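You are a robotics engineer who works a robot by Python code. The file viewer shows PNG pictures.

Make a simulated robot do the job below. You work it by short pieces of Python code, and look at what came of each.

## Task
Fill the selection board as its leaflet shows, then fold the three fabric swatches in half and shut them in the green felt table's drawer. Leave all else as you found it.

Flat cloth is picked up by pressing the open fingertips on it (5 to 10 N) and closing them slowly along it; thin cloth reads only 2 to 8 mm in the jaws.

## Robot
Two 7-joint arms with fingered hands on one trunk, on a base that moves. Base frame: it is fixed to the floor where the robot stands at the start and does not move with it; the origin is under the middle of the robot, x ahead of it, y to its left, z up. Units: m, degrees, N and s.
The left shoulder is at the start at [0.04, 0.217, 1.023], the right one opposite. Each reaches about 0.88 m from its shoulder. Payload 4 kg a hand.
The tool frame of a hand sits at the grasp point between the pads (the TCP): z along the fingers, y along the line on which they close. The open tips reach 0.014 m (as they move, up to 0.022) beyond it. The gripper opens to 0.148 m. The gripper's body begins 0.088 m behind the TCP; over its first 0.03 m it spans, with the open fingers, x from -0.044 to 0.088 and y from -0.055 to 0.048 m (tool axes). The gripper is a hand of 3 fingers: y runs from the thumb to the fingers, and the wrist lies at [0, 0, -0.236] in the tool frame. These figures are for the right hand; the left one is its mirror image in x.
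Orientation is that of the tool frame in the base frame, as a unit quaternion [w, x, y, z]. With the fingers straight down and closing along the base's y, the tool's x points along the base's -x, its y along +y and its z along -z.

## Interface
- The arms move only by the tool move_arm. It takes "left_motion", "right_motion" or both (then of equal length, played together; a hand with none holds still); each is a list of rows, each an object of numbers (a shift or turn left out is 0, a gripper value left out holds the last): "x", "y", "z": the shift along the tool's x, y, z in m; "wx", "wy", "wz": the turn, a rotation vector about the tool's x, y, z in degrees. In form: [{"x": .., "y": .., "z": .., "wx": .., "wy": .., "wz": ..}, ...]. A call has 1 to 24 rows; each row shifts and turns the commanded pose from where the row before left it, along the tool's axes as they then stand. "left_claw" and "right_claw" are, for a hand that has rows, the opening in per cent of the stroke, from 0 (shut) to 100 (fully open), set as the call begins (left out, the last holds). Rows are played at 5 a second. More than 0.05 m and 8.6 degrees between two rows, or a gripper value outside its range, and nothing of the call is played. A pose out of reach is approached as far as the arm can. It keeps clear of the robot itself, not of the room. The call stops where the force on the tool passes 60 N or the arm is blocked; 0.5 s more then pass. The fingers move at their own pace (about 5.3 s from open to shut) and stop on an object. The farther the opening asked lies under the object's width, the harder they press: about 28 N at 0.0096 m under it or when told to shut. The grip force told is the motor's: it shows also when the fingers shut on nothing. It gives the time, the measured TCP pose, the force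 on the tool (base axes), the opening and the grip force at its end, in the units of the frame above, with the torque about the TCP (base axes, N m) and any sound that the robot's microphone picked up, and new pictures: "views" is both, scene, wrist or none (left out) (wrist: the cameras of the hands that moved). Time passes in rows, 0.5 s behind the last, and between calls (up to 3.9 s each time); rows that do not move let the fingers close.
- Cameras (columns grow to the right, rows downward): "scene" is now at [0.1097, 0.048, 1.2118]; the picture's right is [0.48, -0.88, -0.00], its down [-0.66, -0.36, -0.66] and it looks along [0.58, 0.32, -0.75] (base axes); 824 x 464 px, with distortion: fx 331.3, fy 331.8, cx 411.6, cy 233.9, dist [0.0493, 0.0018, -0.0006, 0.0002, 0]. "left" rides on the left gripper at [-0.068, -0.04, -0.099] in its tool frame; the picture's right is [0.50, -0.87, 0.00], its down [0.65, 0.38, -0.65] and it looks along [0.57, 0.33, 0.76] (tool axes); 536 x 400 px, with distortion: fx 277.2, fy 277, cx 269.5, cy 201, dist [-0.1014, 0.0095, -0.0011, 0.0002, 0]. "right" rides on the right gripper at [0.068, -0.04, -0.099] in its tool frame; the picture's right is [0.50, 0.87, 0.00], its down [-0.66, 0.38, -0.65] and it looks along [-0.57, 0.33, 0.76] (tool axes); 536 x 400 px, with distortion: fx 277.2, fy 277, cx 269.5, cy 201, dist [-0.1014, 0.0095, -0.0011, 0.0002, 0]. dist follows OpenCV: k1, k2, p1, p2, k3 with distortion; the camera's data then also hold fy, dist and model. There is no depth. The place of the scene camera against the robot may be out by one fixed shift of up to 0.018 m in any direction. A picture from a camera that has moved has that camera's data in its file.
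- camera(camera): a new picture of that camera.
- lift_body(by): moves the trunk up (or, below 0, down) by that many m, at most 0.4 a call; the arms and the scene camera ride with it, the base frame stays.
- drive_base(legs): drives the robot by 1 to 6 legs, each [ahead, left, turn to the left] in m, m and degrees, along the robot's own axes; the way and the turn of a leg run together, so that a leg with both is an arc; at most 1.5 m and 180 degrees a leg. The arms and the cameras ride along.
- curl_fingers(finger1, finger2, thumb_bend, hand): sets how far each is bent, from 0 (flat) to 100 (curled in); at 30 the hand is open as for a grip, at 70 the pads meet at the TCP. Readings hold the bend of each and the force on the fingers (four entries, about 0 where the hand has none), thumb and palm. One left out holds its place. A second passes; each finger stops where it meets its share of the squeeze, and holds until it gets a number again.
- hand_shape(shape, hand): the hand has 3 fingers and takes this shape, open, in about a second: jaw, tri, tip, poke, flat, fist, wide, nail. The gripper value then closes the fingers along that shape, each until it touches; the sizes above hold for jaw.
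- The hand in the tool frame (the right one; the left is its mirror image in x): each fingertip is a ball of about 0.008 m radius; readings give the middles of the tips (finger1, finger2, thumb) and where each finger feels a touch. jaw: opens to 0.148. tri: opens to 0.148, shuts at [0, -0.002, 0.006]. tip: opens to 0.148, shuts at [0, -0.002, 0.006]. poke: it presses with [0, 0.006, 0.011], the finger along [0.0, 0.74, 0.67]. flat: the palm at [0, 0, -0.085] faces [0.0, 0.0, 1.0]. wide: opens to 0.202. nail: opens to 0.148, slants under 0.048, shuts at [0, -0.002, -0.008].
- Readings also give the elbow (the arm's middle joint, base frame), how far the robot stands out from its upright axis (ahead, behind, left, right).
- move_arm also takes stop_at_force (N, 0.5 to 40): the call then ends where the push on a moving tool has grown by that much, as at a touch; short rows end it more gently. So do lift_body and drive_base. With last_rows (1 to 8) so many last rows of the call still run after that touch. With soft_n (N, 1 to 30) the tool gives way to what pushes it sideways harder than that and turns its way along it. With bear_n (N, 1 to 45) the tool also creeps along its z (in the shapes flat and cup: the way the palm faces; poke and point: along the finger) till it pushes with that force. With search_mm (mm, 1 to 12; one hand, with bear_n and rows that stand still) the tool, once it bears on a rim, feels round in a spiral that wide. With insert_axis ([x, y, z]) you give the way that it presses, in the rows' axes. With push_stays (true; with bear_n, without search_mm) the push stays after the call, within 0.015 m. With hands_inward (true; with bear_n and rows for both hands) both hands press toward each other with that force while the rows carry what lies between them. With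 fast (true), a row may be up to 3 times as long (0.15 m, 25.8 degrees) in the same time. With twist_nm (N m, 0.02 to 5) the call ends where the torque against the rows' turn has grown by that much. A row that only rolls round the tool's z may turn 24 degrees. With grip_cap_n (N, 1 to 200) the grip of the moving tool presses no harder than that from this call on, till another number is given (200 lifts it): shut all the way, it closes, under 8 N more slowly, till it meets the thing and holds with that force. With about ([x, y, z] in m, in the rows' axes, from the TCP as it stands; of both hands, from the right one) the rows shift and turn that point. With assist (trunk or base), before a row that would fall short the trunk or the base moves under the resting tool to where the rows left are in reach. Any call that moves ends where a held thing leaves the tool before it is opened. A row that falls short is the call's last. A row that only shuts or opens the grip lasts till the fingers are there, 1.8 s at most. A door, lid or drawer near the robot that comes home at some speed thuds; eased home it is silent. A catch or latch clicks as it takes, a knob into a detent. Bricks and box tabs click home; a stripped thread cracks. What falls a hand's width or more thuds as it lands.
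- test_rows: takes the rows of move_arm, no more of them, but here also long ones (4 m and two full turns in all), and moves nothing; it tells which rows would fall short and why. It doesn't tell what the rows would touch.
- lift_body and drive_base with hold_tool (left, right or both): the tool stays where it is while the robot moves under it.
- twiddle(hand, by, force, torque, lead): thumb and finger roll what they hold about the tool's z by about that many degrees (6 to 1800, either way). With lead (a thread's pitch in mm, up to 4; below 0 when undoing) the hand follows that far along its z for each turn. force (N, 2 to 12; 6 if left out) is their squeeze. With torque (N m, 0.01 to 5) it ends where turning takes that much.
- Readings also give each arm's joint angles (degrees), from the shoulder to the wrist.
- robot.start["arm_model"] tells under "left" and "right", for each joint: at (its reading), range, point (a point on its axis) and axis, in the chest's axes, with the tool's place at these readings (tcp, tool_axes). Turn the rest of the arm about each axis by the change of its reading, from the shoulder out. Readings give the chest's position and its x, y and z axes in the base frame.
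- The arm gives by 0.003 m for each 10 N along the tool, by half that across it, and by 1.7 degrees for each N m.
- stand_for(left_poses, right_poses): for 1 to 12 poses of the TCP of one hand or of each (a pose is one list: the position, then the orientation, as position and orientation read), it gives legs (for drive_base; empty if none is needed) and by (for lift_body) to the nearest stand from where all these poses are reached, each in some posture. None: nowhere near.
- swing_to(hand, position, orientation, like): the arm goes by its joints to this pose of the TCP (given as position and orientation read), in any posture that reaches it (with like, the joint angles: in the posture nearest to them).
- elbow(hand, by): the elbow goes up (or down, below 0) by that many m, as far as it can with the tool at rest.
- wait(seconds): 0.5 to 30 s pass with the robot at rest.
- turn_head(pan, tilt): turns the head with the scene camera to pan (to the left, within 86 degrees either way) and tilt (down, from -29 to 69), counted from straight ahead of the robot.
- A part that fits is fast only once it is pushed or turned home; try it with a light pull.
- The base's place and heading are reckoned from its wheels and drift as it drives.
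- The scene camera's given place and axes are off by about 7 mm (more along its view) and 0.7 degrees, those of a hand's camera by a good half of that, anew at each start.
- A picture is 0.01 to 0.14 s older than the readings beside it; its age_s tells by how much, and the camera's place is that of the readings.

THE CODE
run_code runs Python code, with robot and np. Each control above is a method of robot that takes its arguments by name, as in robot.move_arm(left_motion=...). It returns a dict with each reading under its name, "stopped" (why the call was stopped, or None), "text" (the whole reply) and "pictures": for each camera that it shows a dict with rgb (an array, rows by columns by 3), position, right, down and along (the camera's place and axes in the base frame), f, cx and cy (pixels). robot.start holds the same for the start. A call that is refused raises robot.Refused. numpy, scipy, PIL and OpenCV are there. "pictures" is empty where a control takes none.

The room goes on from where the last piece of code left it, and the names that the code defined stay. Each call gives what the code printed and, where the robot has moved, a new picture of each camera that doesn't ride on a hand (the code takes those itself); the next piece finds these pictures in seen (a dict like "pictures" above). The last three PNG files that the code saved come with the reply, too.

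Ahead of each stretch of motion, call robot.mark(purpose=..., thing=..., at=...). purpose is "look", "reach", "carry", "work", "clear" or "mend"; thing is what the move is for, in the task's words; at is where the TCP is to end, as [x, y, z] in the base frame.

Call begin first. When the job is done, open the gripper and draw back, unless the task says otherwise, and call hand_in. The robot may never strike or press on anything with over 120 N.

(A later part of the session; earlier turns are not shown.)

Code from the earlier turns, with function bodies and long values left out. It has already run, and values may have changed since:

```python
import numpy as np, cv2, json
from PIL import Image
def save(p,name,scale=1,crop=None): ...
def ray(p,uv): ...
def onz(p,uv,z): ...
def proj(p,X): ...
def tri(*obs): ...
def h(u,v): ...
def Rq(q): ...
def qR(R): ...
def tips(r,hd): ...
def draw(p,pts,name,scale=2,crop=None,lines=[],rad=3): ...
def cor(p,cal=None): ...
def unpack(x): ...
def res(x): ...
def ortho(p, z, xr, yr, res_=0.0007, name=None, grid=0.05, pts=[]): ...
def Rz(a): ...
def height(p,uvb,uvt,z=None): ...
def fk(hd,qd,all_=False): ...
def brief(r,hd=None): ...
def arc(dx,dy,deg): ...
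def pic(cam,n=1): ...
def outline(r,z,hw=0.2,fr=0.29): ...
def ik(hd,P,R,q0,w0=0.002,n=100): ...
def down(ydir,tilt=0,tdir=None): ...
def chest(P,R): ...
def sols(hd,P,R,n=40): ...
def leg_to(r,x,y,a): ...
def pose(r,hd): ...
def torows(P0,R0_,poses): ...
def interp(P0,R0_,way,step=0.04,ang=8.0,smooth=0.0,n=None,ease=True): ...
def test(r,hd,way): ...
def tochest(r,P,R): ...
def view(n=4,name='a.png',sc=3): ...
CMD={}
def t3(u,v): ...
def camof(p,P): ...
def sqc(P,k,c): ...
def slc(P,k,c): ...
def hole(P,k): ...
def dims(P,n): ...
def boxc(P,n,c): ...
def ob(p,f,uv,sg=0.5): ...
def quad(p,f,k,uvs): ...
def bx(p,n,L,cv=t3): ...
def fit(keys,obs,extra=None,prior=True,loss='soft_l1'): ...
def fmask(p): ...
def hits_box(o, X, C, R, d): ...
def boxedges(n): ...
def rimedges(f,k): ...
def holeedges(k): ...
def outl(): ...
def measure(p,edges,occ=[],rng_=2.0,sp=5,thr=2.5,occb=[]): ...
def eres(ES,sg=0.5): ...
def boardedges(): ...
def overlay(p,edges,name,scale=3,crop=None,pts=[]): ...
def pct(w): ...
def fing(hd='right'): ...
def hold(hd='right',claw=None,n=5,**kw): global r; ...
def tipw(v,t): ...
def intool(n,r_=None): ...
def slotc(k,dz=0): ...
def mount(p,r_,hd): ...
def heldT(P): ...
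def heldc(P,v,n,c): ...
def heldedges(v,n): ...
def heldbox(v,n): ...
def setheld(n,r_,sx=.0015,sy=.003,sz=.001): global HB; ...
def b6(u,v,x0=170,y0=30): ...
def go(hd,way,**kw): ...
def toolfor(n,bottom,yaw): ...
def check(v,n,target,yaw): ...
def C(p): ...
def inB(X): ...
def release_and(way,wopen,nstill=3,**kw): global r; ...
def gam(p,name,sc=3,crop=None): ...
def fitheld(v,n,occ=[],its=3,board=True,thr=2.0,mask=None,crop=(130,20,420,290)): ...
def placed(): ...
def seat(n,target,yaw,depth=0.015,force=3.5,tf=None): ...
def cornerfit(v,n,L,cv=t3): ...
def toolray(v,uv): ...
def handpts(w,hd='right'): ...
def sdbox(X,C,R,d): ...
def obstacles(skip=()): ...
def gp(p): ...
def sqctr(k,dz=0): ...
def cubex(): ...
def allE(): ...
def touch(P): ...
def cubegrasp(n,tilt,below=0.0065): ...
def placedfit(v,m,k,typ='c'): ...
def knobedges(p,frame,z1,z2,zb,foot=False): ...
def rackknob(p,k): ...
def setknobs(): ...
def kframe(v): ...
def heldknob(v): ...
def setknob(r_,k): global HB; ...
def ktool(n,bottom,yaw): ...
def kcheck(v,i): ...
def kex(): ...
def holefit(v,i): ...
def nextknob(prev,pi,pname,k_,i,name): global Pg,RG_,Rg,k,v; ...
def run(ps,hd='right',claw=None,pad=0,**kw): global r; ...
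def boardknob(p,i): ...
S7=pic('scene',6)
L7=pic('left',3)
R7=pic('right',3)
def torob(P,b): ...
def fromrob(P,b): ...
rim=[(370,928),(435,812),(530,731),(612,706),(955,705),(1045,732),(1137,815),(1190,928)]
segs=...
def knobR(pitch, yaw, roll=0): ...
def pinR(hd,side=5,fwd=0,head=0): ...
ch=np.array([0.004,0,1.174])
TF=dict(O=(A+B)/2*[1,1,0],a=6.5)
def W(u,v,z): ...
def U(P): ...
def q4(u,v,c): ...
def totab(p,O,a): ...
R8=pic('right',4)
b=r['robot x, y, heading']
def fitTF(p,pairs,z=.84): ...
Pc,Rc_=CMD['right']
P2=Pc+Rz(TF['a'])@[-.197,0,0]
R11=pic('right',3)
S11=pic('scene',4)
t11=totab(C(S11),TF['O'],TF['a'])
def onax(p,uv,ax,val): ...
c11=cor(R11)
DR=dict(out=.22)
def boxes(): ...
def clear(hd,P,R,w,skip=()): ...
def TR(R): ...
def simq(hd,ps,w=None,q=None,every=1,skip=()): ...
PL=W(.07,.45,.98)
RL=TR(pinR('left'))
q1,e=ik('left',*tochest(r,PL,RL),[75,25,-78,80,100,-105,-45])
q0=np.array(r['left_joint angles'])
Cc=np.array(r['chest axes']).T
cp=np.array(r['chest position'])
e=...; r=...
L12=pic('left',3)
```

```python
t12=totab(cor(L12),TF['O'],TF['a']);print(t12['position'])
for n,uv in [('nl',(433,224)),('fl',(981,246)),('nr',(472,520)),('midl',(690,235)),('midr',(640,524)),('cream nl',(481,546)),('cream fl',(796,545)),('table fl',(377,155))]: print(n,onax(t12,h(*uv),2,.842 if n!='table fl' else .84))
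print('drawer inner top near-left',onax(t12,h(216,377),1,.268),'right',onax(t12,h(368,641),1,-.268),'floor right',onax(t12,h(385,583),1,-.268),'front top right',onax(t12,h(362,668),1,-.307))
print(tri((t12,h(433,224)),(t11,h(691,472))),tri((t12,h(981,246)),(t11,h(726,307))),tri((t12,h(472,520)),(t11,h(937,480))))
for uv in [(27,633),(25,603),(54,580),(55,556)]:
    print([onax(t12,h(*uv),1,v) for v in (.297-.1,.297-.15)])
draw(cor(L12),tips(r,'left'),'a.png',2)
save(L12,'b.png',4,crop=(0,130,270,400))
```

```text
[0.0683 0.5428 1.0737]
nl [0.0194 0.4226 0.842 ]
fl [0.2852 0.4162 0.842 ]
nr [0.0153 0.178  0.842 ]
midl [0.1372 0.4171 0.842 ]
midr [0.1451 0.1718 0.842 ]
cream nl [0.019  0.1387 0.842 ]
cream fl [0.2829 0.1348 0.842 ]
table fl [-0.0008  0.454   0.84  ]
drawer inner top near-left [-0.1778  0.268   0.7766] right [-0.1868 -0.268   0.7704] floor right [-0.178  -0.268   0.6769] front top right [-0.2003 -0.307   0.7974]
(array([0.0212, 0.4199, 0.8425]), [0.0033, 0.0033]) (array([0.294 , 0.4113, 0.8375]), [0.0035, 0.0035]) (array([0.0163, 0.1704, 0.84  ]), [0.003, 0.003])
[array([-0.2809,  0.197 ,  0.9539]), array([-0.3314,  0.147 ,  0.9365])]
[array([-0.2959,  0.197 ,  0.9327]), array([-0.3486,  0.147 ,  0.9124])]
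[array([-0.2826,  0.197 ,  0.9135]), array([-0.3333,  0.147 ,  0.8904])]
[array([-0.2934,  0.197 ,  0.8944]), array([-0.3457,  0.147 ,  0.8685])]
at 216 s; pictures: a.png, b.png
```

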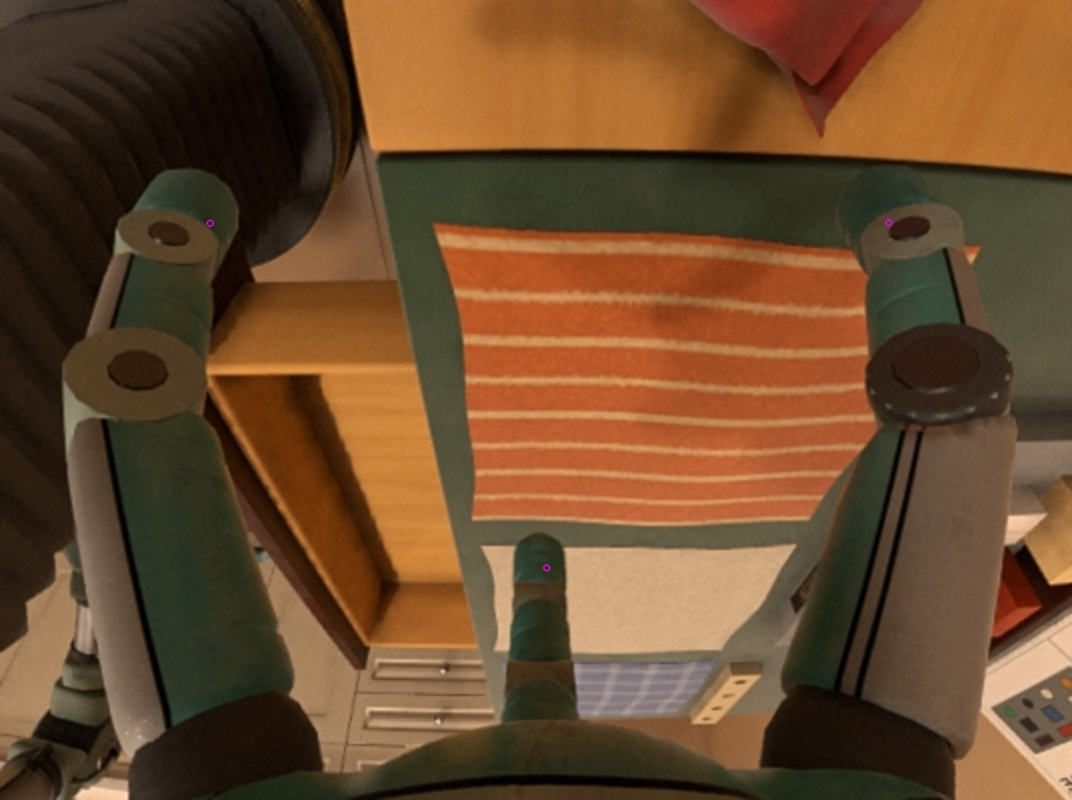

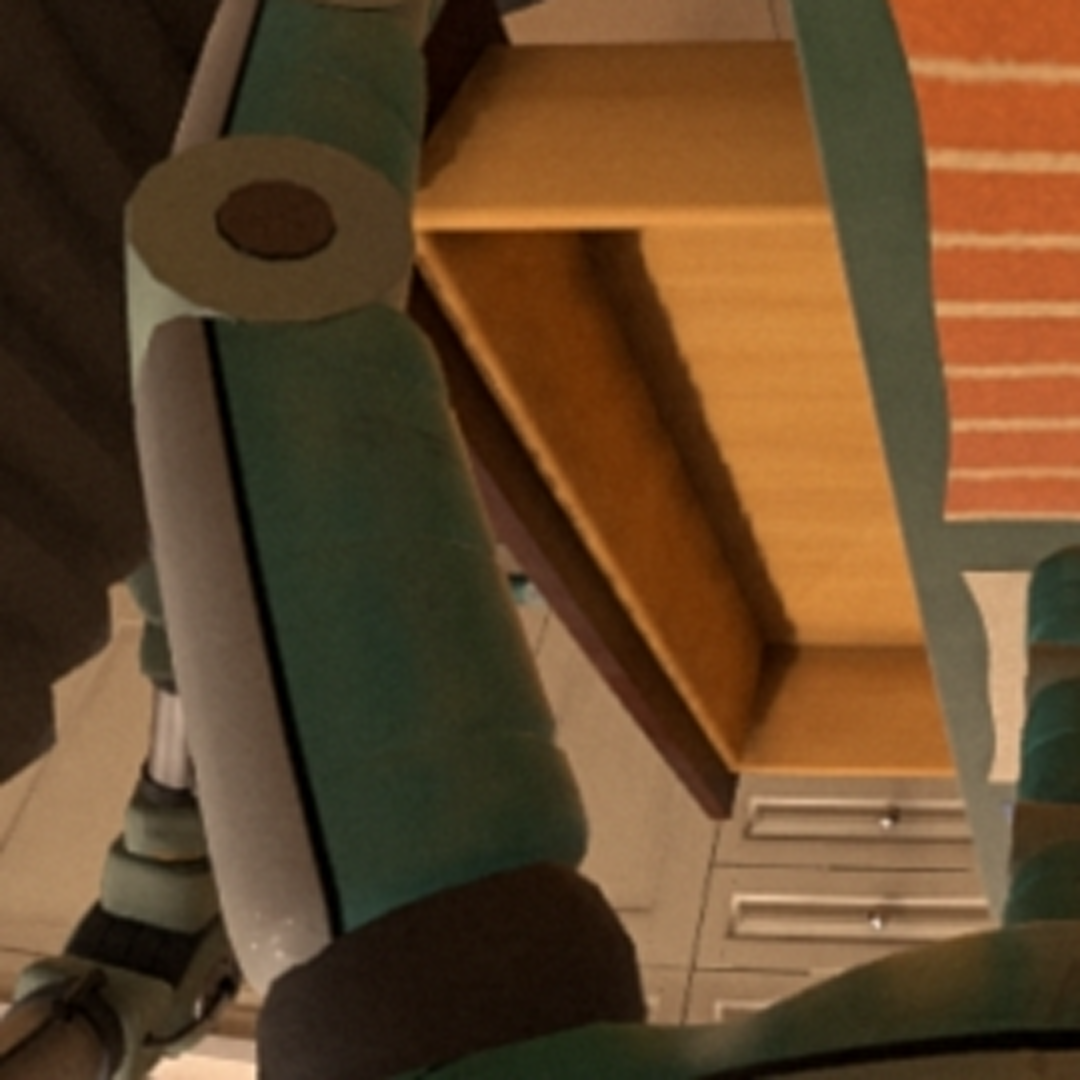

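```python
b7=[-0.0317,0.1936,5.0]
poly=np.array([torob(onz(C(S7),h(*uv),1.05),b7) for uv in rim]);print(poly.round(3))
def col(bb,zs=(.25,.5,.73,.9,1.05)):
    L=[fromrob(np.c_[poly[:,:2],np.full(len(poly),z)],bb) for z in zs]
    return L+[fromrob([[*p[:2],.25],[*p[:2],1.05]],bb) for p in poly]
def brighten(p,g=.5): q=dict(p);q['rgb']=(255*(p['rgb']/255.)**g).astype(np.uint8);return q
ims=[]
for p,bb,crop in ((L7,b7,(336,0,536,300)),(L12,b,(0,0,200,340)),(R7,b7,(0,0,200,300))):
    draw(brighten(cor(p)),[],'t.png',3,crop=crop,lines=segs(cor(p),col(bb)));im=np.array(Image.open('t.png'));ims.append(np.pad(im,((0,1020-im.shape[0]),(0,0),(0,0))))
Image.fromarray(np.hstack(ims)).save('a.png')
ims=[]
for p,bb,crop in ((R8,b7,(0,300,230,400)),(R11,b,(0,300,230,400))):
    draw(brighten(cor(p)),[],'t.png',4,crop=crop,lines=segs(cor(p),col(bb)));ims.append(np.array(Image.open('t.png')))
Image.fromarray(np.vstack(ims)).save('b.png')
import os;os.remove('t.png')
```

```text
[[ 0.133  0.157  1.05 ]
 [ 0.171  0.149  1.05 ]
 [ 0.204  0.119  1.05 ]
 [ 0.215  0.084  1.05 ]
 [ 0.216 -0.078  1.05 ]
 [ 0.204 -0.117  1.05 ]
 [ 0.171 -0.149  1.05 ]
 [ 0.133 -0.156  1.05 ]]
at 216 s; pictures: a.png, b.png
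```

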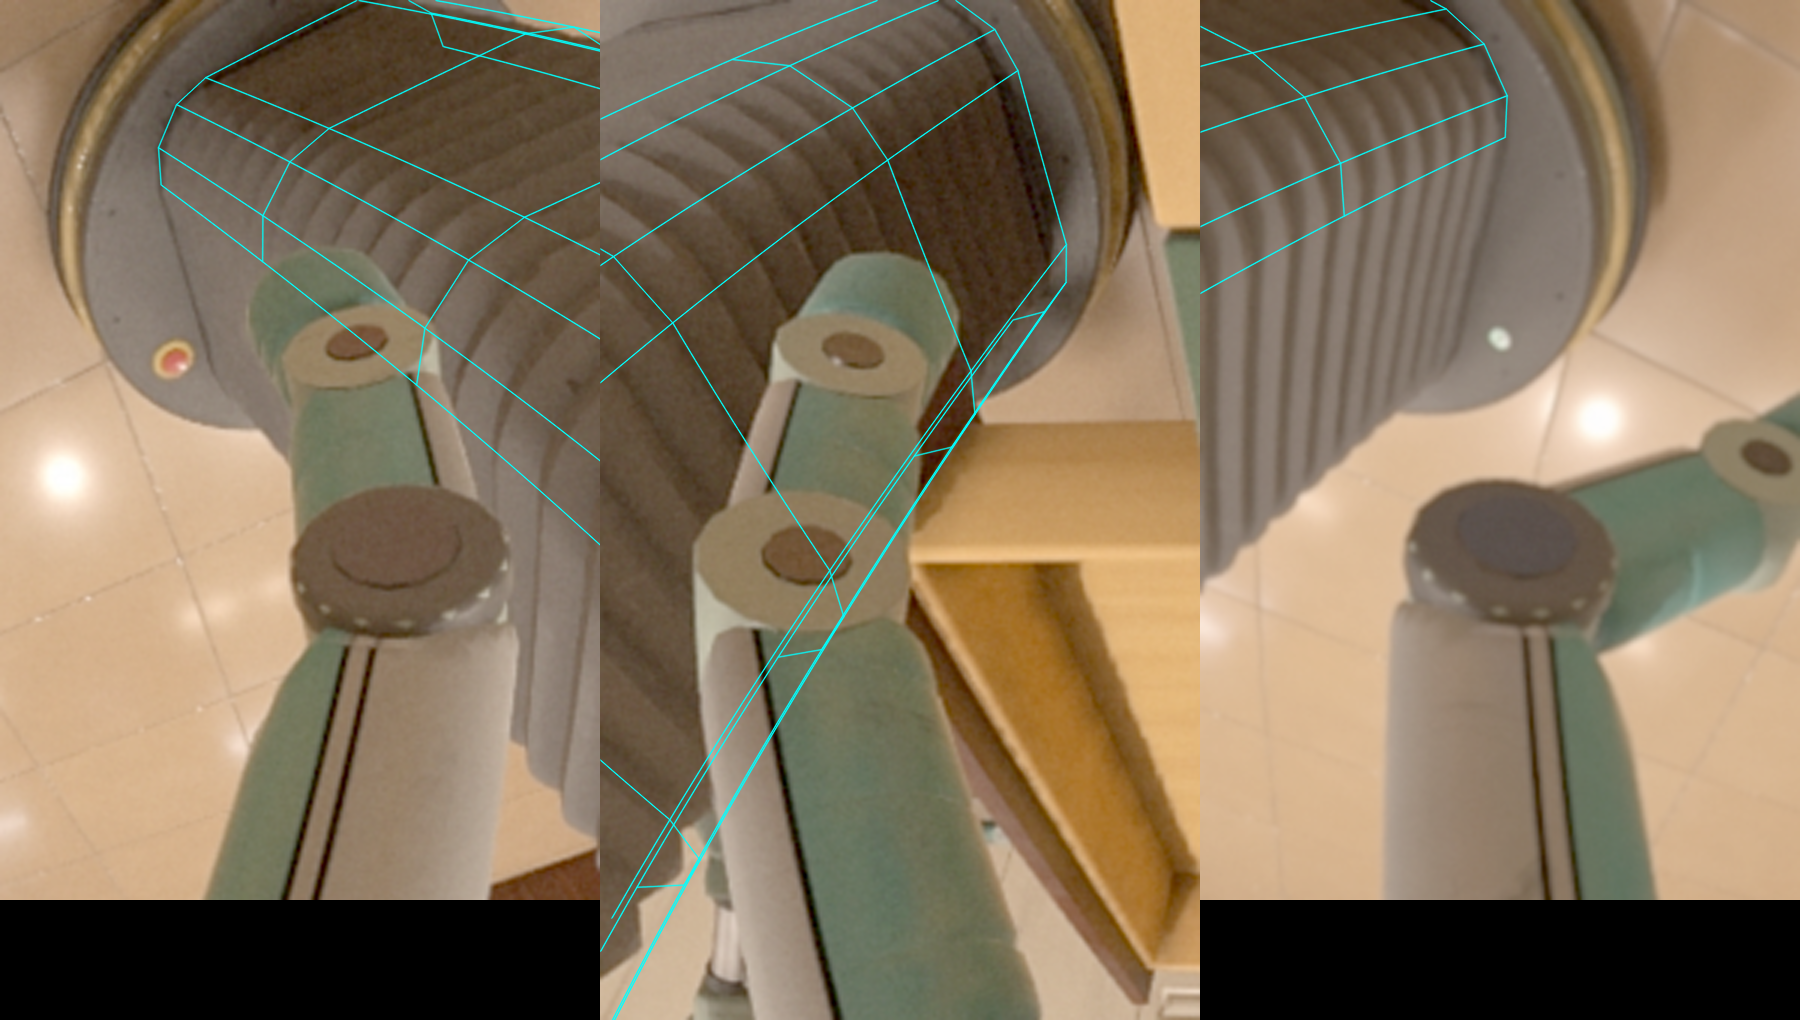

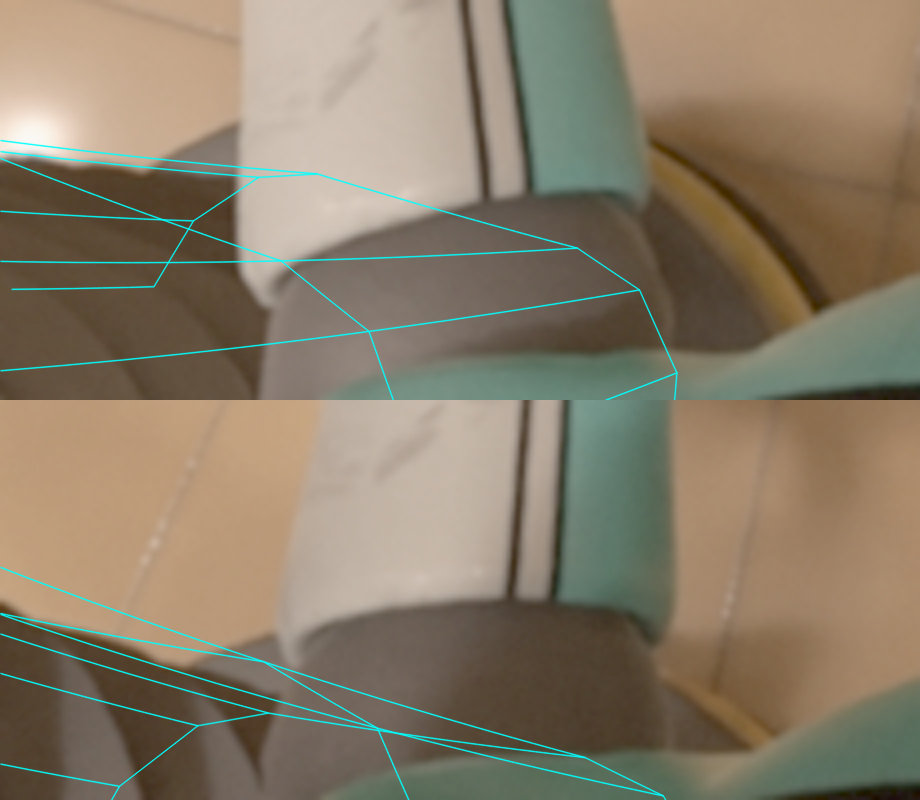

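```python
def extra():
    t=r['text'].split('\n');ex=[l for l in t if not l.startswith(('time:','left_','right_','trunk travel','robot x','stands out','chest ','head pan','right joints','left joints'))]
    if ex: print('  ',ex)
def cur(hd): return CMD.get(hd) or pose(r,hd)
def run2(psL,psR,cl=None,cr=None,pad=0,**kw):
    global r
    n=max(len(psL),len(psR));psL=list(psL)+[psL[-1]]*(n-len(psL)+pad);psR=list(psR)+[psR[-1]]*(n-len(psR)+pad)
    rl=torows(*cur('left'),psL);rr=torows(*cur('right'),psR)
    while rl:
        a=dict(left_motion=rl[:24],right_motion=rr[:24]);rl=rl[24:];rr=rr[24:]
        if cl is not None: a['left_claw']=float(cl)
        if cr is not None: a['right_claw']=float(cr)
        r=robot.move_arm(**a,**kw)
        if r['stopped']: break
    free=r['stopped'] or kw.get('bear_n') or kw.get('soft_n')
    CMD['left']=None if free else psL[-1];CMD['right']=None if free else psR[-1]
    brief(r);extra()
    for hd,ps in (('left',psL),('right',psR)): print(hd,'at',U(r[hd+'_position']).round(4),'err mm',((U(r[hd+'_position'])-U(ps[-1][0]))*1000).round(1))
def test2(psL,psR,k=1):
    psL=psL[k-1::k]+[psL[-1]];psR=psR[k-1::k]+[psR[-1]]
    o=robot.test_rows(left_motion=torows(*cur('left'),psL),right_motion=torows(*cur('right'),psR));print(o['text'].split('left fingertips')[0])
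P3=P2+Rz(TF['a'])@[-.035,0,0];DR['out']=.255
u3=U(P3);print(u3)
RR=TR(pinR('right'))
wayR=[(W(u3[0]-.026,u3[1]-.003,.735),Rc_),(W(u3[0]-.026,-.04,.83),TR(knobR(14,4))),(W(-.17,-.04,.905),TR(knobR(25,6,5))),(W(0,.05,.935),TR(knobR(55,8,35))),(W(.155,.201,.89),RR)]
psR=interp(P3,Rc_,wayR,step=.04,ang=8,smooth=.025)
print(len(psR));simq('right',psR,w=.05,every=1)
o=robot.test_rows(right_motion=torows(*pose(r,'right'),[(P3,Rc_)]+psR[1::2]+[psR[-1]]));print(o['text'])
```

```text
[-0.257 -0.002  0.73 ]
22
0 [-0.275 -0.005  0.736] [-30.  57. -59. 113. -73. -83. -89.] 0.0 ('knob', np.float64(0.004))
1 [-0.283 -0.018  0.771] [-34.  63. -58. 121. -70. -85. -90.] 0.0 ('knob', np.float64(0.01))
2 [-0.283 -0.032  0.807] [-37.  70. -57. 129. -66. -88. -91.] 0.0 ('front', np.float64(0.023))
3 [-0.267 -0.04   0.84 ] [-38.  77. -56. 137. -60. -89. -93.] 0.0 ('front', np.float64(0.018))
4 [-0.234 -0.04   0.862] [-35.  82. -53. 143. -51. -86. -96.] 0.0 ('front', np.float64(0.01))
5 [-0.202 -0.04   0.884] [-30.  88. -50. 144. -47. -80. -94.] 0.01 ('front', np.float64(0.029))
6 [-0.168 -0.037  0.903] [-23.  93. -47. 144. -41. -70. -94.] 0.0185 ('front', np.float64(0.051))
7 [-0.136 -0.022  0.911] [ -14.   91.  -40.  144.  -22.  -56. -105.] 0.028 ('front', np.float64(0.069))
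8 [-0.104 -0.005  0.917] [   5.   83.  -36.  144.   24.  -58. -132.] 0.0301 ('front', np.float64(0.092))
9 [-0.072  0.012  0.922] [  28.   69.  -41.  144.   56.  -87. -132.] 0.0179 ('top', np.float64(0.094))
10 [-0.04   0.029  0.928] [  39.   61.  -45.  142.   70. -105. -120.] 0.0 ('top', np.float64(0.078))
11 [-0.009  0.046  0.933] [  48.   55.  -48.  134.   81. -110. -116.] 0.0 ('top', np.float64(0.069))
12 [0.013 0.062 0.931] [  54.   49.  -51.  127.   87. -116. -107.] 0.0 ('top', np.float64(0.064))
13 [0.03  0.079 0.926] [  58.   44.  -54.  121.   91. -120.  -99.] 0.0 ('top', np.float64(0.061))
14 [0.046 0.095 0.922] [  61.   40.  -57.  114.   95. -122.  -91.] 0.0 ('top', np.float64(0.058))
15 [0.063 0.111 0.917] [  64.   35.  -59.  106.   98. -123.  -86.] 0.0 ('top', np.float64(0.056))
16 [0.08  0.128 0.912] [  67.   31.  -60.   98.  100. -124.  -81.] 0.0 ('top', np.float64(0.053))
17 [0.096 0.144 0.907] [  68.   26.  -61.   88.  102. -124.  -78.] 0.0 ('top', np.float64(0.048))
18 [0.113 0.16  0.902] [  70.   22.  -61.   78.  103. -123.  -76.] 0.0 ('top', np.float64(0.044))
19 [0.13  0.177 0.897] [  72.   16.  -60.   66.  104. -122.  -76.] 0.0 ('top', np.float64(0.04))
20 [0.147 0.193 0.892] [  74.   10.  -59.   51.  103. -120.  -77.] 0.0 ('top', np.float64(0.036))
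21 [0.155 0.201 0.89 ] [  76.    7.  -59.   42.  102. -118.  -80.] 0.0 ('top', np.float64(0.034))
right hand would fall short: row 4, 5, 6, 7, 8, 9, 10, 11, 12, 13 (row 4: joint 4 at its end (1 is at the shoulder); short by 0.033 m and 3.0 degrees; another posture of the arm reaches the last pose; with assist the robot looks for a place from which the rows are in reach)
right fingertips at the last pose, as now bent (base frame): [[0.619, 0.467, 0.882], [0.624, 0.49, 0.882], [0.642, 0.466, 0.881]]
at 216 s; pictures: scene
```

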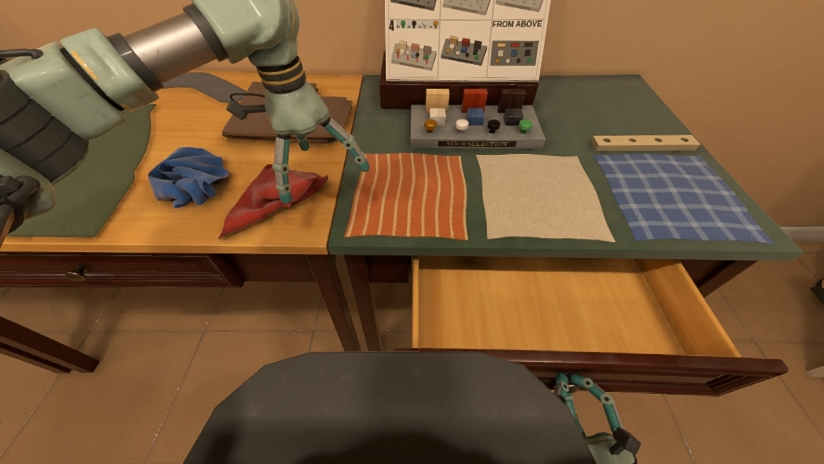

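```python
wayR=[(W(u3[0]-.03,u3[1]-.003,.735),Rc_),(W(u3[0]-.035,-.09,.85),TR(knobR(12,18))),(W(-.17,-.10,.905),TR(knobR(20,22,8))),(W(0,-.02,.925),TR(knobR(42,22,42))),(W(.155,.201,.89),RR)]
psR=interp(P3,Rc_,wayR,step=.042,ang=8.3,smooth=.02)
print(len(psR));simq('right',psR,w=.05,every=1)
o=robot.test_rows(right_motion=torows(*pose(r,'right'),[(P3,Rc_)]+psR[1::2]+[psR[-1]]));print(o['text'])
```

```text
24
0 [-0.276 -0.005  0.734] [-30.  56. -59. 113. -73. -83. -88.] 0.0 ('knob', np.float64(0.004))
1 [-0.288 -0.026  0.764] [-34.  64. -59. 117. -74. -85. -85.] 0.0 ('knob', np.float64(0.016))
2 [-0.29  -0.05   0.796] [-36.  74. -59. 120. -75. -87. -80.] 0.0 ('front', np.float64(0.024))
3 [-0.291 -0.074  0.828] [-39.  83. -59. 123. -75. -91. -73.] 0.0 ('front', np.float64(0.038))
4 [-0.276 -0.091  0.857] [-39.  93. -60. 125. -74. -93. -66.] 0.0 ('front', np.float64(0.029))
5 [-0.239 -0.094  0.874] [-37.  99. -57. 129. -71. -87. -64.] 0.0 ('front', np.float64(0.022))
6 [-0.203 -0.097  0.89 ] [-35. 105. -53. 131. -68. -81. -61.] 0.0 ('front', np.float64(0.033))
7 [-0.166 -0.097  0.905] [-34. 110. -48. 132. -65. -73. -58.] 0.0 ('front', np.float64(0.048))
8 [-0.132 -0.082  0.909] [-35. 113. -38. 135. -55. -64. -59.] 0.0 ('front', np.float64(0.063))
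9 [-0.099 -0.066  0.913] [-38. 117. -27. 136. -44. -57. -58.] 0.0 ('front', np.float64(0.087))
10 [-0.065 -0.051  0.917] [-42. 123. -17. 135. -33. -52. -55.] 0.0 ('top', np.float64(0.081))
11 [-0.032 -0.035  0.921] [-45. 130.  -9. 132. -26. -45. -49.] 0.0 ('top', np.float64(0.066))
12 [-0.001 -0.018  0.924] [-46. 135.  -3. 128. -20. -36. -44.] 0.0 ('top', np.float64(0.057))
13 [0.016 0.002 0.921] [-48. 144.   1. 126.  -9. -36. -39.] 0.0 ('top', np.float64(0.053))
14 [0.03  0.023 0.918] [-50. 147.   7. 124.   8. -32. -46.] 0.0 ('top', np.float64(0.052))
15 [0.045 0.044 0.915] [-53. 147.  17. 120.  36. -31. -64.] 0.0 ('top', np.float64(0.051))
16 [0.06  0.065 0.912] [-58. 147.  27. 114.  62. -35. -81.] 0.0 ('top', np.float64(0.049))
17 [0.074 0.086 0.908] [-63. 147.  38. 108.  82. -43. -90.] 0.0 ('top', np.float64(0.046))
18 [0.089 0.107 0.905] [-66. 147.  43. 103.  94. -47. -93.] 0.0122 ('top', np.float64(0.043))
19 [0.104 0.128 0.902] [-66. 147.  44. 100. 101. -45. -95.] 0.0319 ('top', np.float64(0.04))
20 [0.118 0.149 0.898] [-66. 147.  45.  98. 108. -44. -94.] 0.0518 ('top', np.float64(0.038))
21 [0.133 0.17  0.895] [-66. 147.  45.  97. 113. -43. -93.] 0.0718 ('top', np.float64(0.036))
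22 [0.148 0.191 0.892] [-66. 147.  46.  96. 118. -42. -91.] 0.0919 ('top', np.float64(0.035))
23 [0.155 0.201 0.89 ] [-66. 147.  46.  95. 120. -41. -89.] 0.102 ('top', np.float64(0.034))
every row is in reach
right fingertips at the last pose, as now bent (base frame): [[0.619, 0.467, 0.882], [0.624, 0.49, 0.882], [0.642, 0.466, 0.881]]
at 216 s; pictures: scene
```

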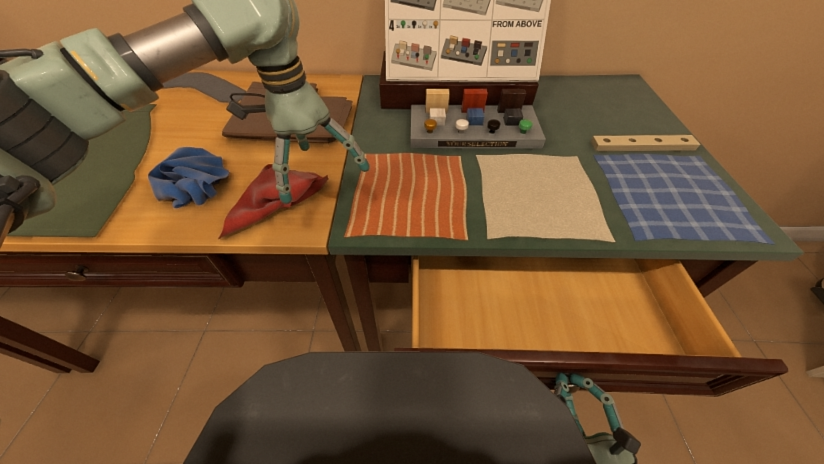

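```python
wayR=[(W(u3[0]-.03,u3[1]-.003,.735),Rc_),(W(u3[0]-.035,-.035,.865),TR(knobR(4,8))),(W(-.19,-.035,.905),TR(knobR(5,8,8))),(W(0,.0,.925),TR(knobR(22,8,35))),(W(.09,.1,.92),TR(knobR(55,6,65))),(W(.155,.201,.89),RR)]
psR=interp(P3,Rc_,wayR,step=.042,ang=8.3,smooth=.02)
print(len(psR));simq('right',psR,w=.05,every=1)
o=robot.test_rows(right_motion=torows(*pose(r,'right'),[(P3,Rc_)]+psR[1::2]+[psR[-1]]));print(o['text'])
```

```text
23
0 [-0.277 -0.004  0.735] [-30.  56. -59. 113. -73. -83. -89.] 0.0 ('knob', np.float64(0.005))
1 [-0.288 -0.014  0.772] [-34.  61. -58. 118. -74. -87. -87.] 0.0 ('knob', np.float64(0.014))
2 [-0.29  -0.023  0.813] [-37.  67. -58. 124. -74. -91. -86.] 0.0 ('front', np.float64(0.033))
3 [-0.29  -0.032  0.854] [-40.  73. -57. 129. -74. -95. -84.] 0.0 ('front', np.float64(0.037))
4 [-0.259 -0.035  0.878] [-38.  78. -55. 134. -70. -93. -84.] 0.0 ('front', np.float64(0.029))
5 [-0.22  -0.035  0.893] [-34.  80. -52. 138. -65. -88. -85.] 0.0 ('front', np.float64(0.028))
6 [-0.18  -0.033  0.906] [-28.  81. -48. 141. -57. -81. -87.] 0.0 ('front', np.float64(0.035))
7 [-0.139 -0.026  0.91 ] [-20.  80. -44. 143. -44. -73. -92.] 0.0 ('front', np.float64(0.05))
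8 [-0.098 -0.018  0.915] [ -10.   77.  -42.  143.  -28.  -67. -100.] 0.0 ('front', np.float64(0.079))
9 [-0.057 -0.011  0.919] [   2.   74.  -42.  142.  -10.  -63. -107.] 0.0 ('top', np.float64(0.07))
10 [-0.016 -0.003  0.923] [  13.   69.  -43.  138.    7.  -63. -113.] 0.0 ('top', np.float64(0.051))
11 [0.011 0.012 0.924] [  24.   64.  -44.  136.   24.  -71. -116.] 0.0 ('top', np.float64(0.05))
12 [0.027 0.031 0.923] [  31.   57.  -45.  134.   39.  -83. -113.] 0.0 ('top', np.float64(0.051))
13 [0.044 0.049 0.923] [  38.   51.  -46.  130.   51.  -94. -107.] 0.0 ('top', np.float64(0.053))
14 [0.06  0.067 0.922] [  44.   46.  -47.  125.   61. -103. -101.] 0.0 ('top', np.float64(0.055))
15 [0.077 0.086 0.921] [  50.   41.  -48.  118.   70. -109.  -95.] 0.0 ('top', np.float64(0.057))
16 [0.092 0.104 0.919] [  54.   36.  -49.  110.   78. -113.  -90.] 0.0 ('top', np.float64(0.054))
17 [0.104 0.121 0.914] [  59.   31.  -52.  102.   84. -118.  -83.] 0.0 ('top', np.float64(0.05))
18 [0.115 0.139 0.908] [  62.   27.  -53.   93.   90. -121.  -78.] 0.0 ('top', np.float64(0.046))
19 [0.127 0.157 0.903] [  65.   22.  -54.   82.   94. -123.  -75.] 0.0 ('top', np.float64(0.042))
20 [0.138 0.174 0.898] [  69.   16.  -54.   69.   98. -123.  -74.] 0.0 ('top', np.float64(0.038))
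21 [0.149 0.192 0.893] [  72.    9.  -53.   53.   99. -123.  -76.] 0.0 ('top', np.float64(0.035))
22 [0.155 0.201 0.89 ] [  74.    5.  -53.   42.   98. -121.  -79.] 0.0 ('top', np.float64(0.034))
every row is in reach
right fingertips at the last pose, as now bent (base frame): [[0.619, 0.467, 0.882], [0.624, 0.49, 0.882], [0.642, 0.466, 0.881]]
at 216 s; pictures: scene
```

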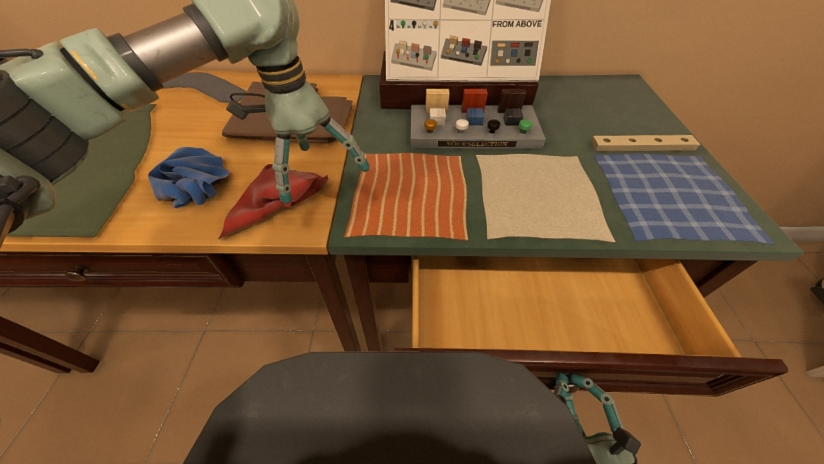

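```python
CMD['right']=(P2,Rc_)
robot.mark(purpose='work',thing="open the green felt table's drawer",at=[float(x) for x in P3])
go('right',[(P3,Rc_)],step=.01,ease=False,stop_at_force=20)
if not r['stopped']:
    Pb_=W(u3[0]-.032,u3[1]-.002,.732)
    robot.mark(purpose='clear',thing="the drawer's knob",at=[float(x) for x in Pb_])
    run([(P3,Rc_)]*4+[(P3+(Pb_-P3)*t,Rc_) for t in (.2,.6,1)],'right',claw=pct(.05));fing('right')
    if r['right_width']>.045 and not r['stopped']:
        wayR=[(W(u3[0]-.038,-.055,.865),TR(knobR(4,8))),(W(-.19,-.06,.905),TR(knobR(5,8,8))),(W(0,-.015,.925),TR(knobR(22,8,35))),(W(.09,.1,.92),TR(knobR(55,6,65))),(W(.15,.198,.895),RR)]
        psR=interp(Pb_,Rc_,wayR,step=.042,ang=8.3,smooth=.02)
        psL=interp(*cur('left'),[(W(.15,.382,.895),RL)],n=len(psR))
        print(len(psR));test2(psL,psR,1 if len(psR)<24 else 2)
        robot.mark(purpose='reach',thing='the orange striped swatch',at=[float(x) for x in psR[-1][0]])
        run2(psL,psR,cl=pct(.05))
L13=pic('left',3);R13=pic('right',3);S13=pic('scene',3);save(L13,'a.png',2);save(R13,'b.png',2)
```

```text
t=218.4 stopped=None
right: p=[0.2497 0.2211 0.7312] q=[-0.219, 0.748, -0.135, 0.612] F=[9.8, 3.1, -0.1] T=[0.03, -0.25, -0.31] w=0.0209 g=24.6 J=[-27.6, 55.1, -57.7, 111.5, -72.5, -81.5, -89.3] el=[-0.02, -0.014, 0.964]
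base=[-0.0261, 0.4921, 7.1] chest=[-0.0244, 0.4903, 1.1737]
  err mm [ 5.1 -0.9  1.2] deg [ 0.11 -1.07 -0.88]
   ["right joints allow a turn about the tool's z of: [260.0, -90.0]"]
t=222.3 stopped=None
right: p=[0.2129 0.2157 0.7323] q=[-0.222, 0.752, -0.132, 0.606] F=[0.5, 0.2, -0.4] T=[0.01, -0.03, -0.04] w=0.0503 g=0.1 J=[-32.1, 55.7, -58.4, 111.2, -75.1, -84.8, -86.3] el=[-0.035, -0.018, 0.974]
base=[-0.0262, 0.4922, 7.1] chest=[-0.0261, 0.4898, 1.1737]
  tips [[0.0296, 0.0171, 0.0058], [-0.0285, 0.0165, 0.0057], [0.0006, -0.0333, 0.0059]] bend [56.0, 56.0, 57.0] ff [0.0, 0.0, 0.0, 0.0, 0.0, 0.0] {}
23
every row is in reach

t=228.2 stopped=None
left: p=[0.6071 0.6494 0.8958] q=[0.037, 0.892, -0.45, 0.023] F=[-4.1, -5.3, -1.6] T=[0.9, -0.79, -0.09] w=0.0492 g=0.1 J=[81.0, 8.1, -74.5, 45.5, 113.5, -110.6, -79.0] el=[0.341, 0.777, 1.126]
right: p=[0.6275 0.4623 0.8972] q=[0.023, -0.545, 0.838, 0.036] F=[-4.8, -3.8, -2.8] T=[0.77, -0.79, -0.14] w=0.05 g=0.0 J=[72.6, 8.6, -51.0, 50.9, 101.3, -126.7, -72.1] el=[0.392, 0.292, 1.084]
base=[-0.0262, 0.4922, 7.1] chest=[-0.0224, 0.4909, 1.1737]
left at [0.1506 0.3826 0.8958] err mm [0.6 0.6 0.8]
right at [0.1501 0.1944 0.8972] err mm [ 0.1 -3.6  2.2]
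at 228 s; pictures: scene, a.png, b.png
```

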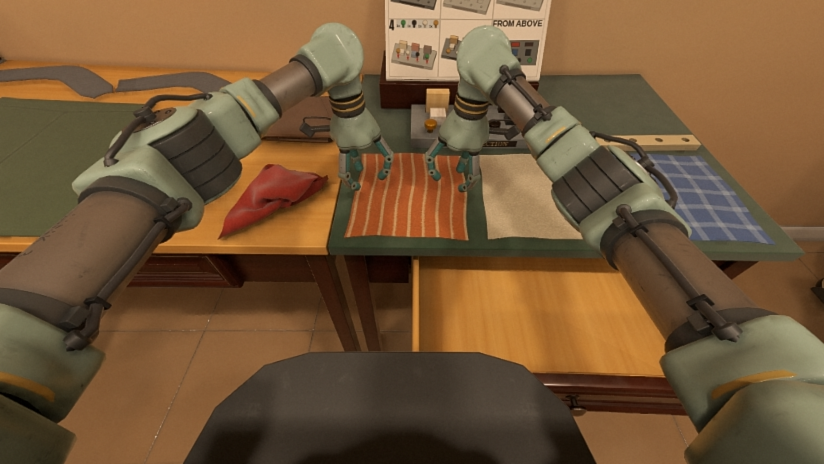

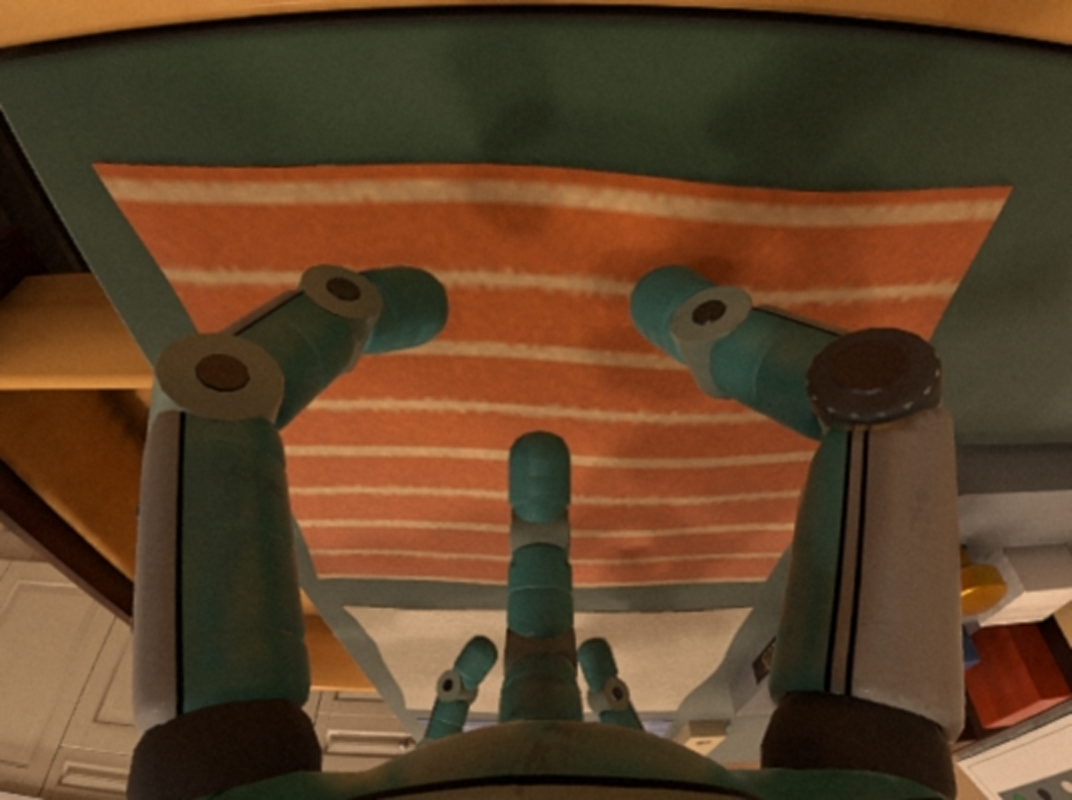

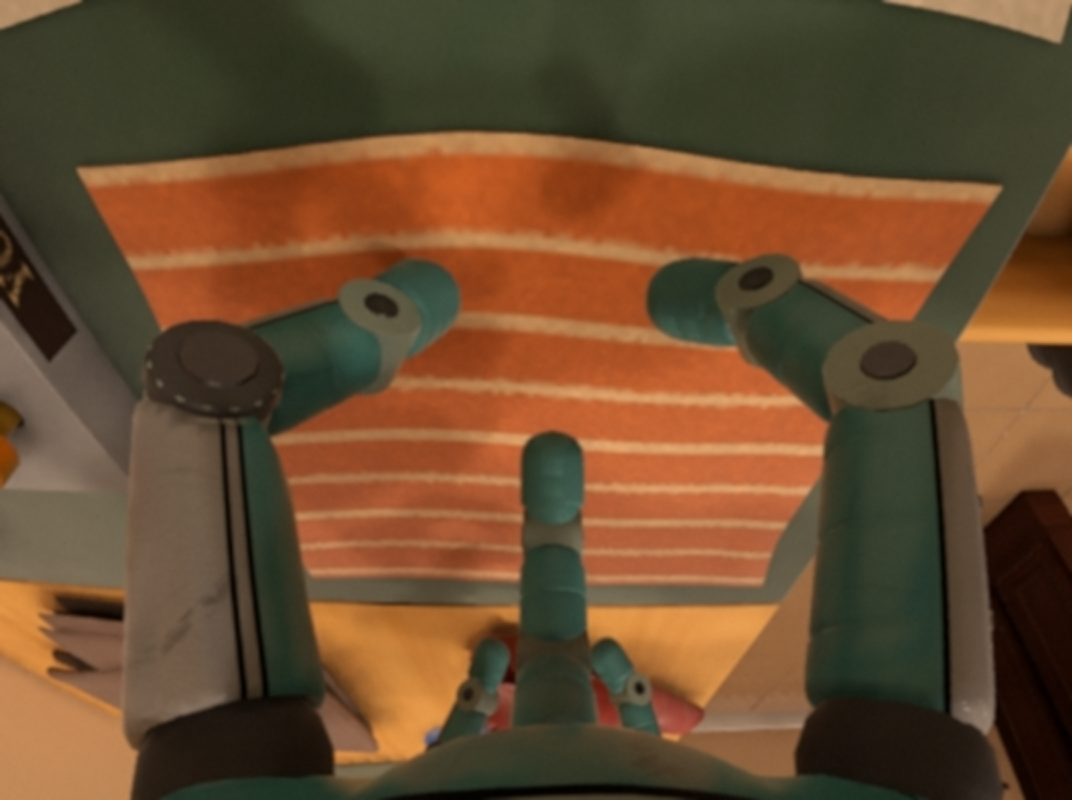

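```python
def tb(p): return totab(C(p) if p['cam']=='scene' else cor(p),TF['O'],TF['a'])
tl,tr_=tb(L13),tb(R13);print(tl['position'],tr_['position'])
for n,uv in [('nl',(92,164)),('fl',(1013,186)),('midl',(545,169)),('nr',(318,578)),('fr',(770,582))]: print('L',n,onax(tl,h(*uv),2,.842))
for n,uv in [('fr',(77,168)),('nr',(1002,186)),('midr',(540,134)),('nl',(763,585)),('table edge',(1060,165)),('table edge',(960,335))]: print('R',n,onax(tr_,h(*uv),2,.842))
print(tri((tl,h(92,164)),(tr_,h(763,585))),tri((tl,h(318,578)),(tr_,h(1002,186))),tri((tl,h(770,582)),(tr_,h(77,168))))
print(proj(cor(L13),tips(r,'left'))*2+.5,proj(cor(L13),tips(r,'right'))*2+.5);print(proj(cor(R13),tips(r,'right'))*2+.5,proj(cor(R13),tips(r,'left'))*2+.5)
print(U(tips(r,'left')),U(tips(r,'right')))
print(U(R13['position']),U(np.array(r['right_position'])+Rq(r['right_orientation'])@[.068,-.04,-.099]),U(np.array(r['right_position'])+Rq(r['right_orientation'])@[.076,-.044,-.108]))
t13=tb(S13);print(onax(t13,h(1300,748),2,.809))
```

```text
[0.149  0.4752 0.9894] [0.1519 0.1052 0.9913]
L nl [0.0223 0.4212 0.842 ]
L fl [0.2868 0.4147 0.842 ]
L midl [0.1501 0.4146 0.842 ]
L nr [0.0183 0.1783 0.842 ]
L fr [0.2846 0.1725 0.842 ]
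R fr [0.2898 0.1604 0.842 ]
R nr [0.0196 0.1682 0.842 ]
R midr [0.1544 0.1577 0.842 ]
R nl [0.0233 0.4166 0.842 ]
R table edge [0.0042 0.1605 0.842 ]
R table edge [0.0044 0.2241 0.842 ]
(array([0.0213, 0.4207, 0.8403]), [0.0004, 0.0004]) (array([0.0151, 0.1702, 0.8376]), [0.0005, 0.0005]) (array([0.291 , 0.1614, 0.8379]), [0.0019, 0.0019])
[[423.3112 322.9302]
 [549.2882 469.8263]
 [672.959  323.0249]] [[489.4175 664.3454]
 [544.3014 637.9264]
 [598.2641 665.6659]]
[[684.1136 304.0105]
 [555.5775 459.4084]
 [429.9146 304.2601]] [[606.9837 654.5075]
 [551.1866 625.0675]
 [497.6122 653.5657]]
[[0.1222 0.3984 0.8886]
 [0.1513 0.3492 0.8927]
 [0.1791 0.3982 0.8886]] [[0.1219 0.1782 0.8895]
 [0.1503 0.2277 0.8943]
 [0.1787 0.1777 0.8901]]
[0.1497 0.1069 0.9891] [0.1496 0.1074 0.9891] [0.1489 0.0977 0.9974]
[-0.2199 -0.0967  0.809 ]
at 228 s; pictures: none, as the robot has not moved
```

```python
aL,aR=W(.155,.378,.861),W(.154,.195,.861)
psL=interp(*cur('left'),[(aL+[0,0,.012],RL),(aL,RL)],n=4,smooth=.005);psR=interp(*cur('right'),[(aR+[0,0,.012],RR),(aR,RR)],n=4,smooth=.005)
test2(psL,psR)
robot.mark(purpose='reach',thing='the orange striped swatch',at=[float(x) for x in aR-[0,0,.005]])
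run2(psL,psR);fing('left');fing('right')
def still2(n,cl=None,cr=None,**kw):
    global r
    a=dict(left_motion=[dict(x=0.)]*n,right_motion=[dict(x=0.)]*n)
    if cl is not None: a['left_claw']=float(cl)
    if cr is not None: a['right_claw']=float(cr)
    r=robot.move_arm(**a,**kw);brief(r);extra()
    if kw.get('bear_n') or r['stopped']: CMD.clear()
    for hd in ('left','right'): print(hd,U(r[hd+'_position']).round(4));fing(hd)
still2(5,bear_n=6)
L14=pic('left',2);R14=pic('right',2);save(L14,'a.png',2);save(R14,'b.png',2)
```

```text
every row is in reach

t=229.6 stopped=None
left: p=[0.6129 0.6464 0.862 ] q=[0.037, 0.892, -0.45, 0.023] F=[-2.8, -5.3, -1.5] T=[0.87, -0.6, -0.1] w=0.0492 g=0.0 J=[78.5, 5.4, -74.0, 39.3, 109.1, -106.2, -84.7] el=[0.342, 0.759, 1.11]
right: p=[0.6319 0.4599 0.8635] q=[0.023, -0.545, 0.838, 0.036] F=[-4.8, -3.0, -3.1] T=[0.62, -0.79, -0.13] w=0.05 g=0.1 J=[70.4, 7.6, -50.7, 47.2, 95.6, -120.8, -78.5] el=[0.388, 0.297, 1.07]
base=[-0.0262, 0.4922, 7.1] chest=[-0.0223, 0.491, 1.1737]
left at [0.156 0.379 0.862] err mm [1. 1. 1.]
right at [0.1543 0.1915 0.8635] err mm [ 0.3 -3.5  2.5]
  tips [[-0.0284, 0.0163, 0.0058], [0.0289, 0.0159, 0.006], [0.0003, -0.0328, 0.0058]] bend [57.0, 57.0, 57.0] ff [0.0, 0.0, 0.0, 0.1, 0.0, 0.1] {}
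  tips [[0.0288, 0.016, 0.006], [-0.0285, 0.0165, 0.0057], [0.0006, -0.0333, 0.0059]] bend [56.0, 56.0, 57.0] ff [0.0, 0.0, 0.0, 0.0, 0.0, 0.0] {}
t=230.9 stopped=None
left: p=[0.6125 0.6453 0.8562] q=[0.034, 0.891, -0.451, 0.023] F=[-3.1, -4.1, 7.0] T=[1.03, -0.61, -0.08] w=0.05 g=0.0 J=[78.0, 4.5, -73.9, 37.5, 107.9, -105.0, -86.2] el=[0.342, 0.753, 1.106]
right: p=[0.632  0.4607 0.8572] q=[0.023, -0.545, 0.837, 0.032] F=[-6.0, -4.0, 7.1] T=[0.43, -0.76, -0.11] w=0.0509 g=0.1 J=[70.3, 6.8, -50.8, 45.0, 93.8, -118.9, -80.7] el=[0.387, 0.302, 1.069]
base=[-0.0262, 0.4922, 7.1] chest=[-0.0252, 0.4908, 1.1738]
left [0.1555 0.3779 0.8562]
  tips [[-0.0284, 0.0163, 0.0058], [0.0289, 0.0159, 0.006], [0.0003, -0.0328, 0.0058]] bend [57.0, 57.0, 57.0] ff [0.0, 0.1, 0.0, 0.1, 0.0, 0.0] {}
right [0.1544 0.1923 0.8572]
  tips [[0.0292, 0.0178, 0.0052], [-0.0285, 0.0165, 0.0057], [0.0006, -0.0333, 0.0059]] bend [57.0, 56.0, 57.0] ff [0.0, 0.1, 0.0, 0.1, 0.0, 0.1] {}
at 231 s; pictures: scene, a.png, b.png
```

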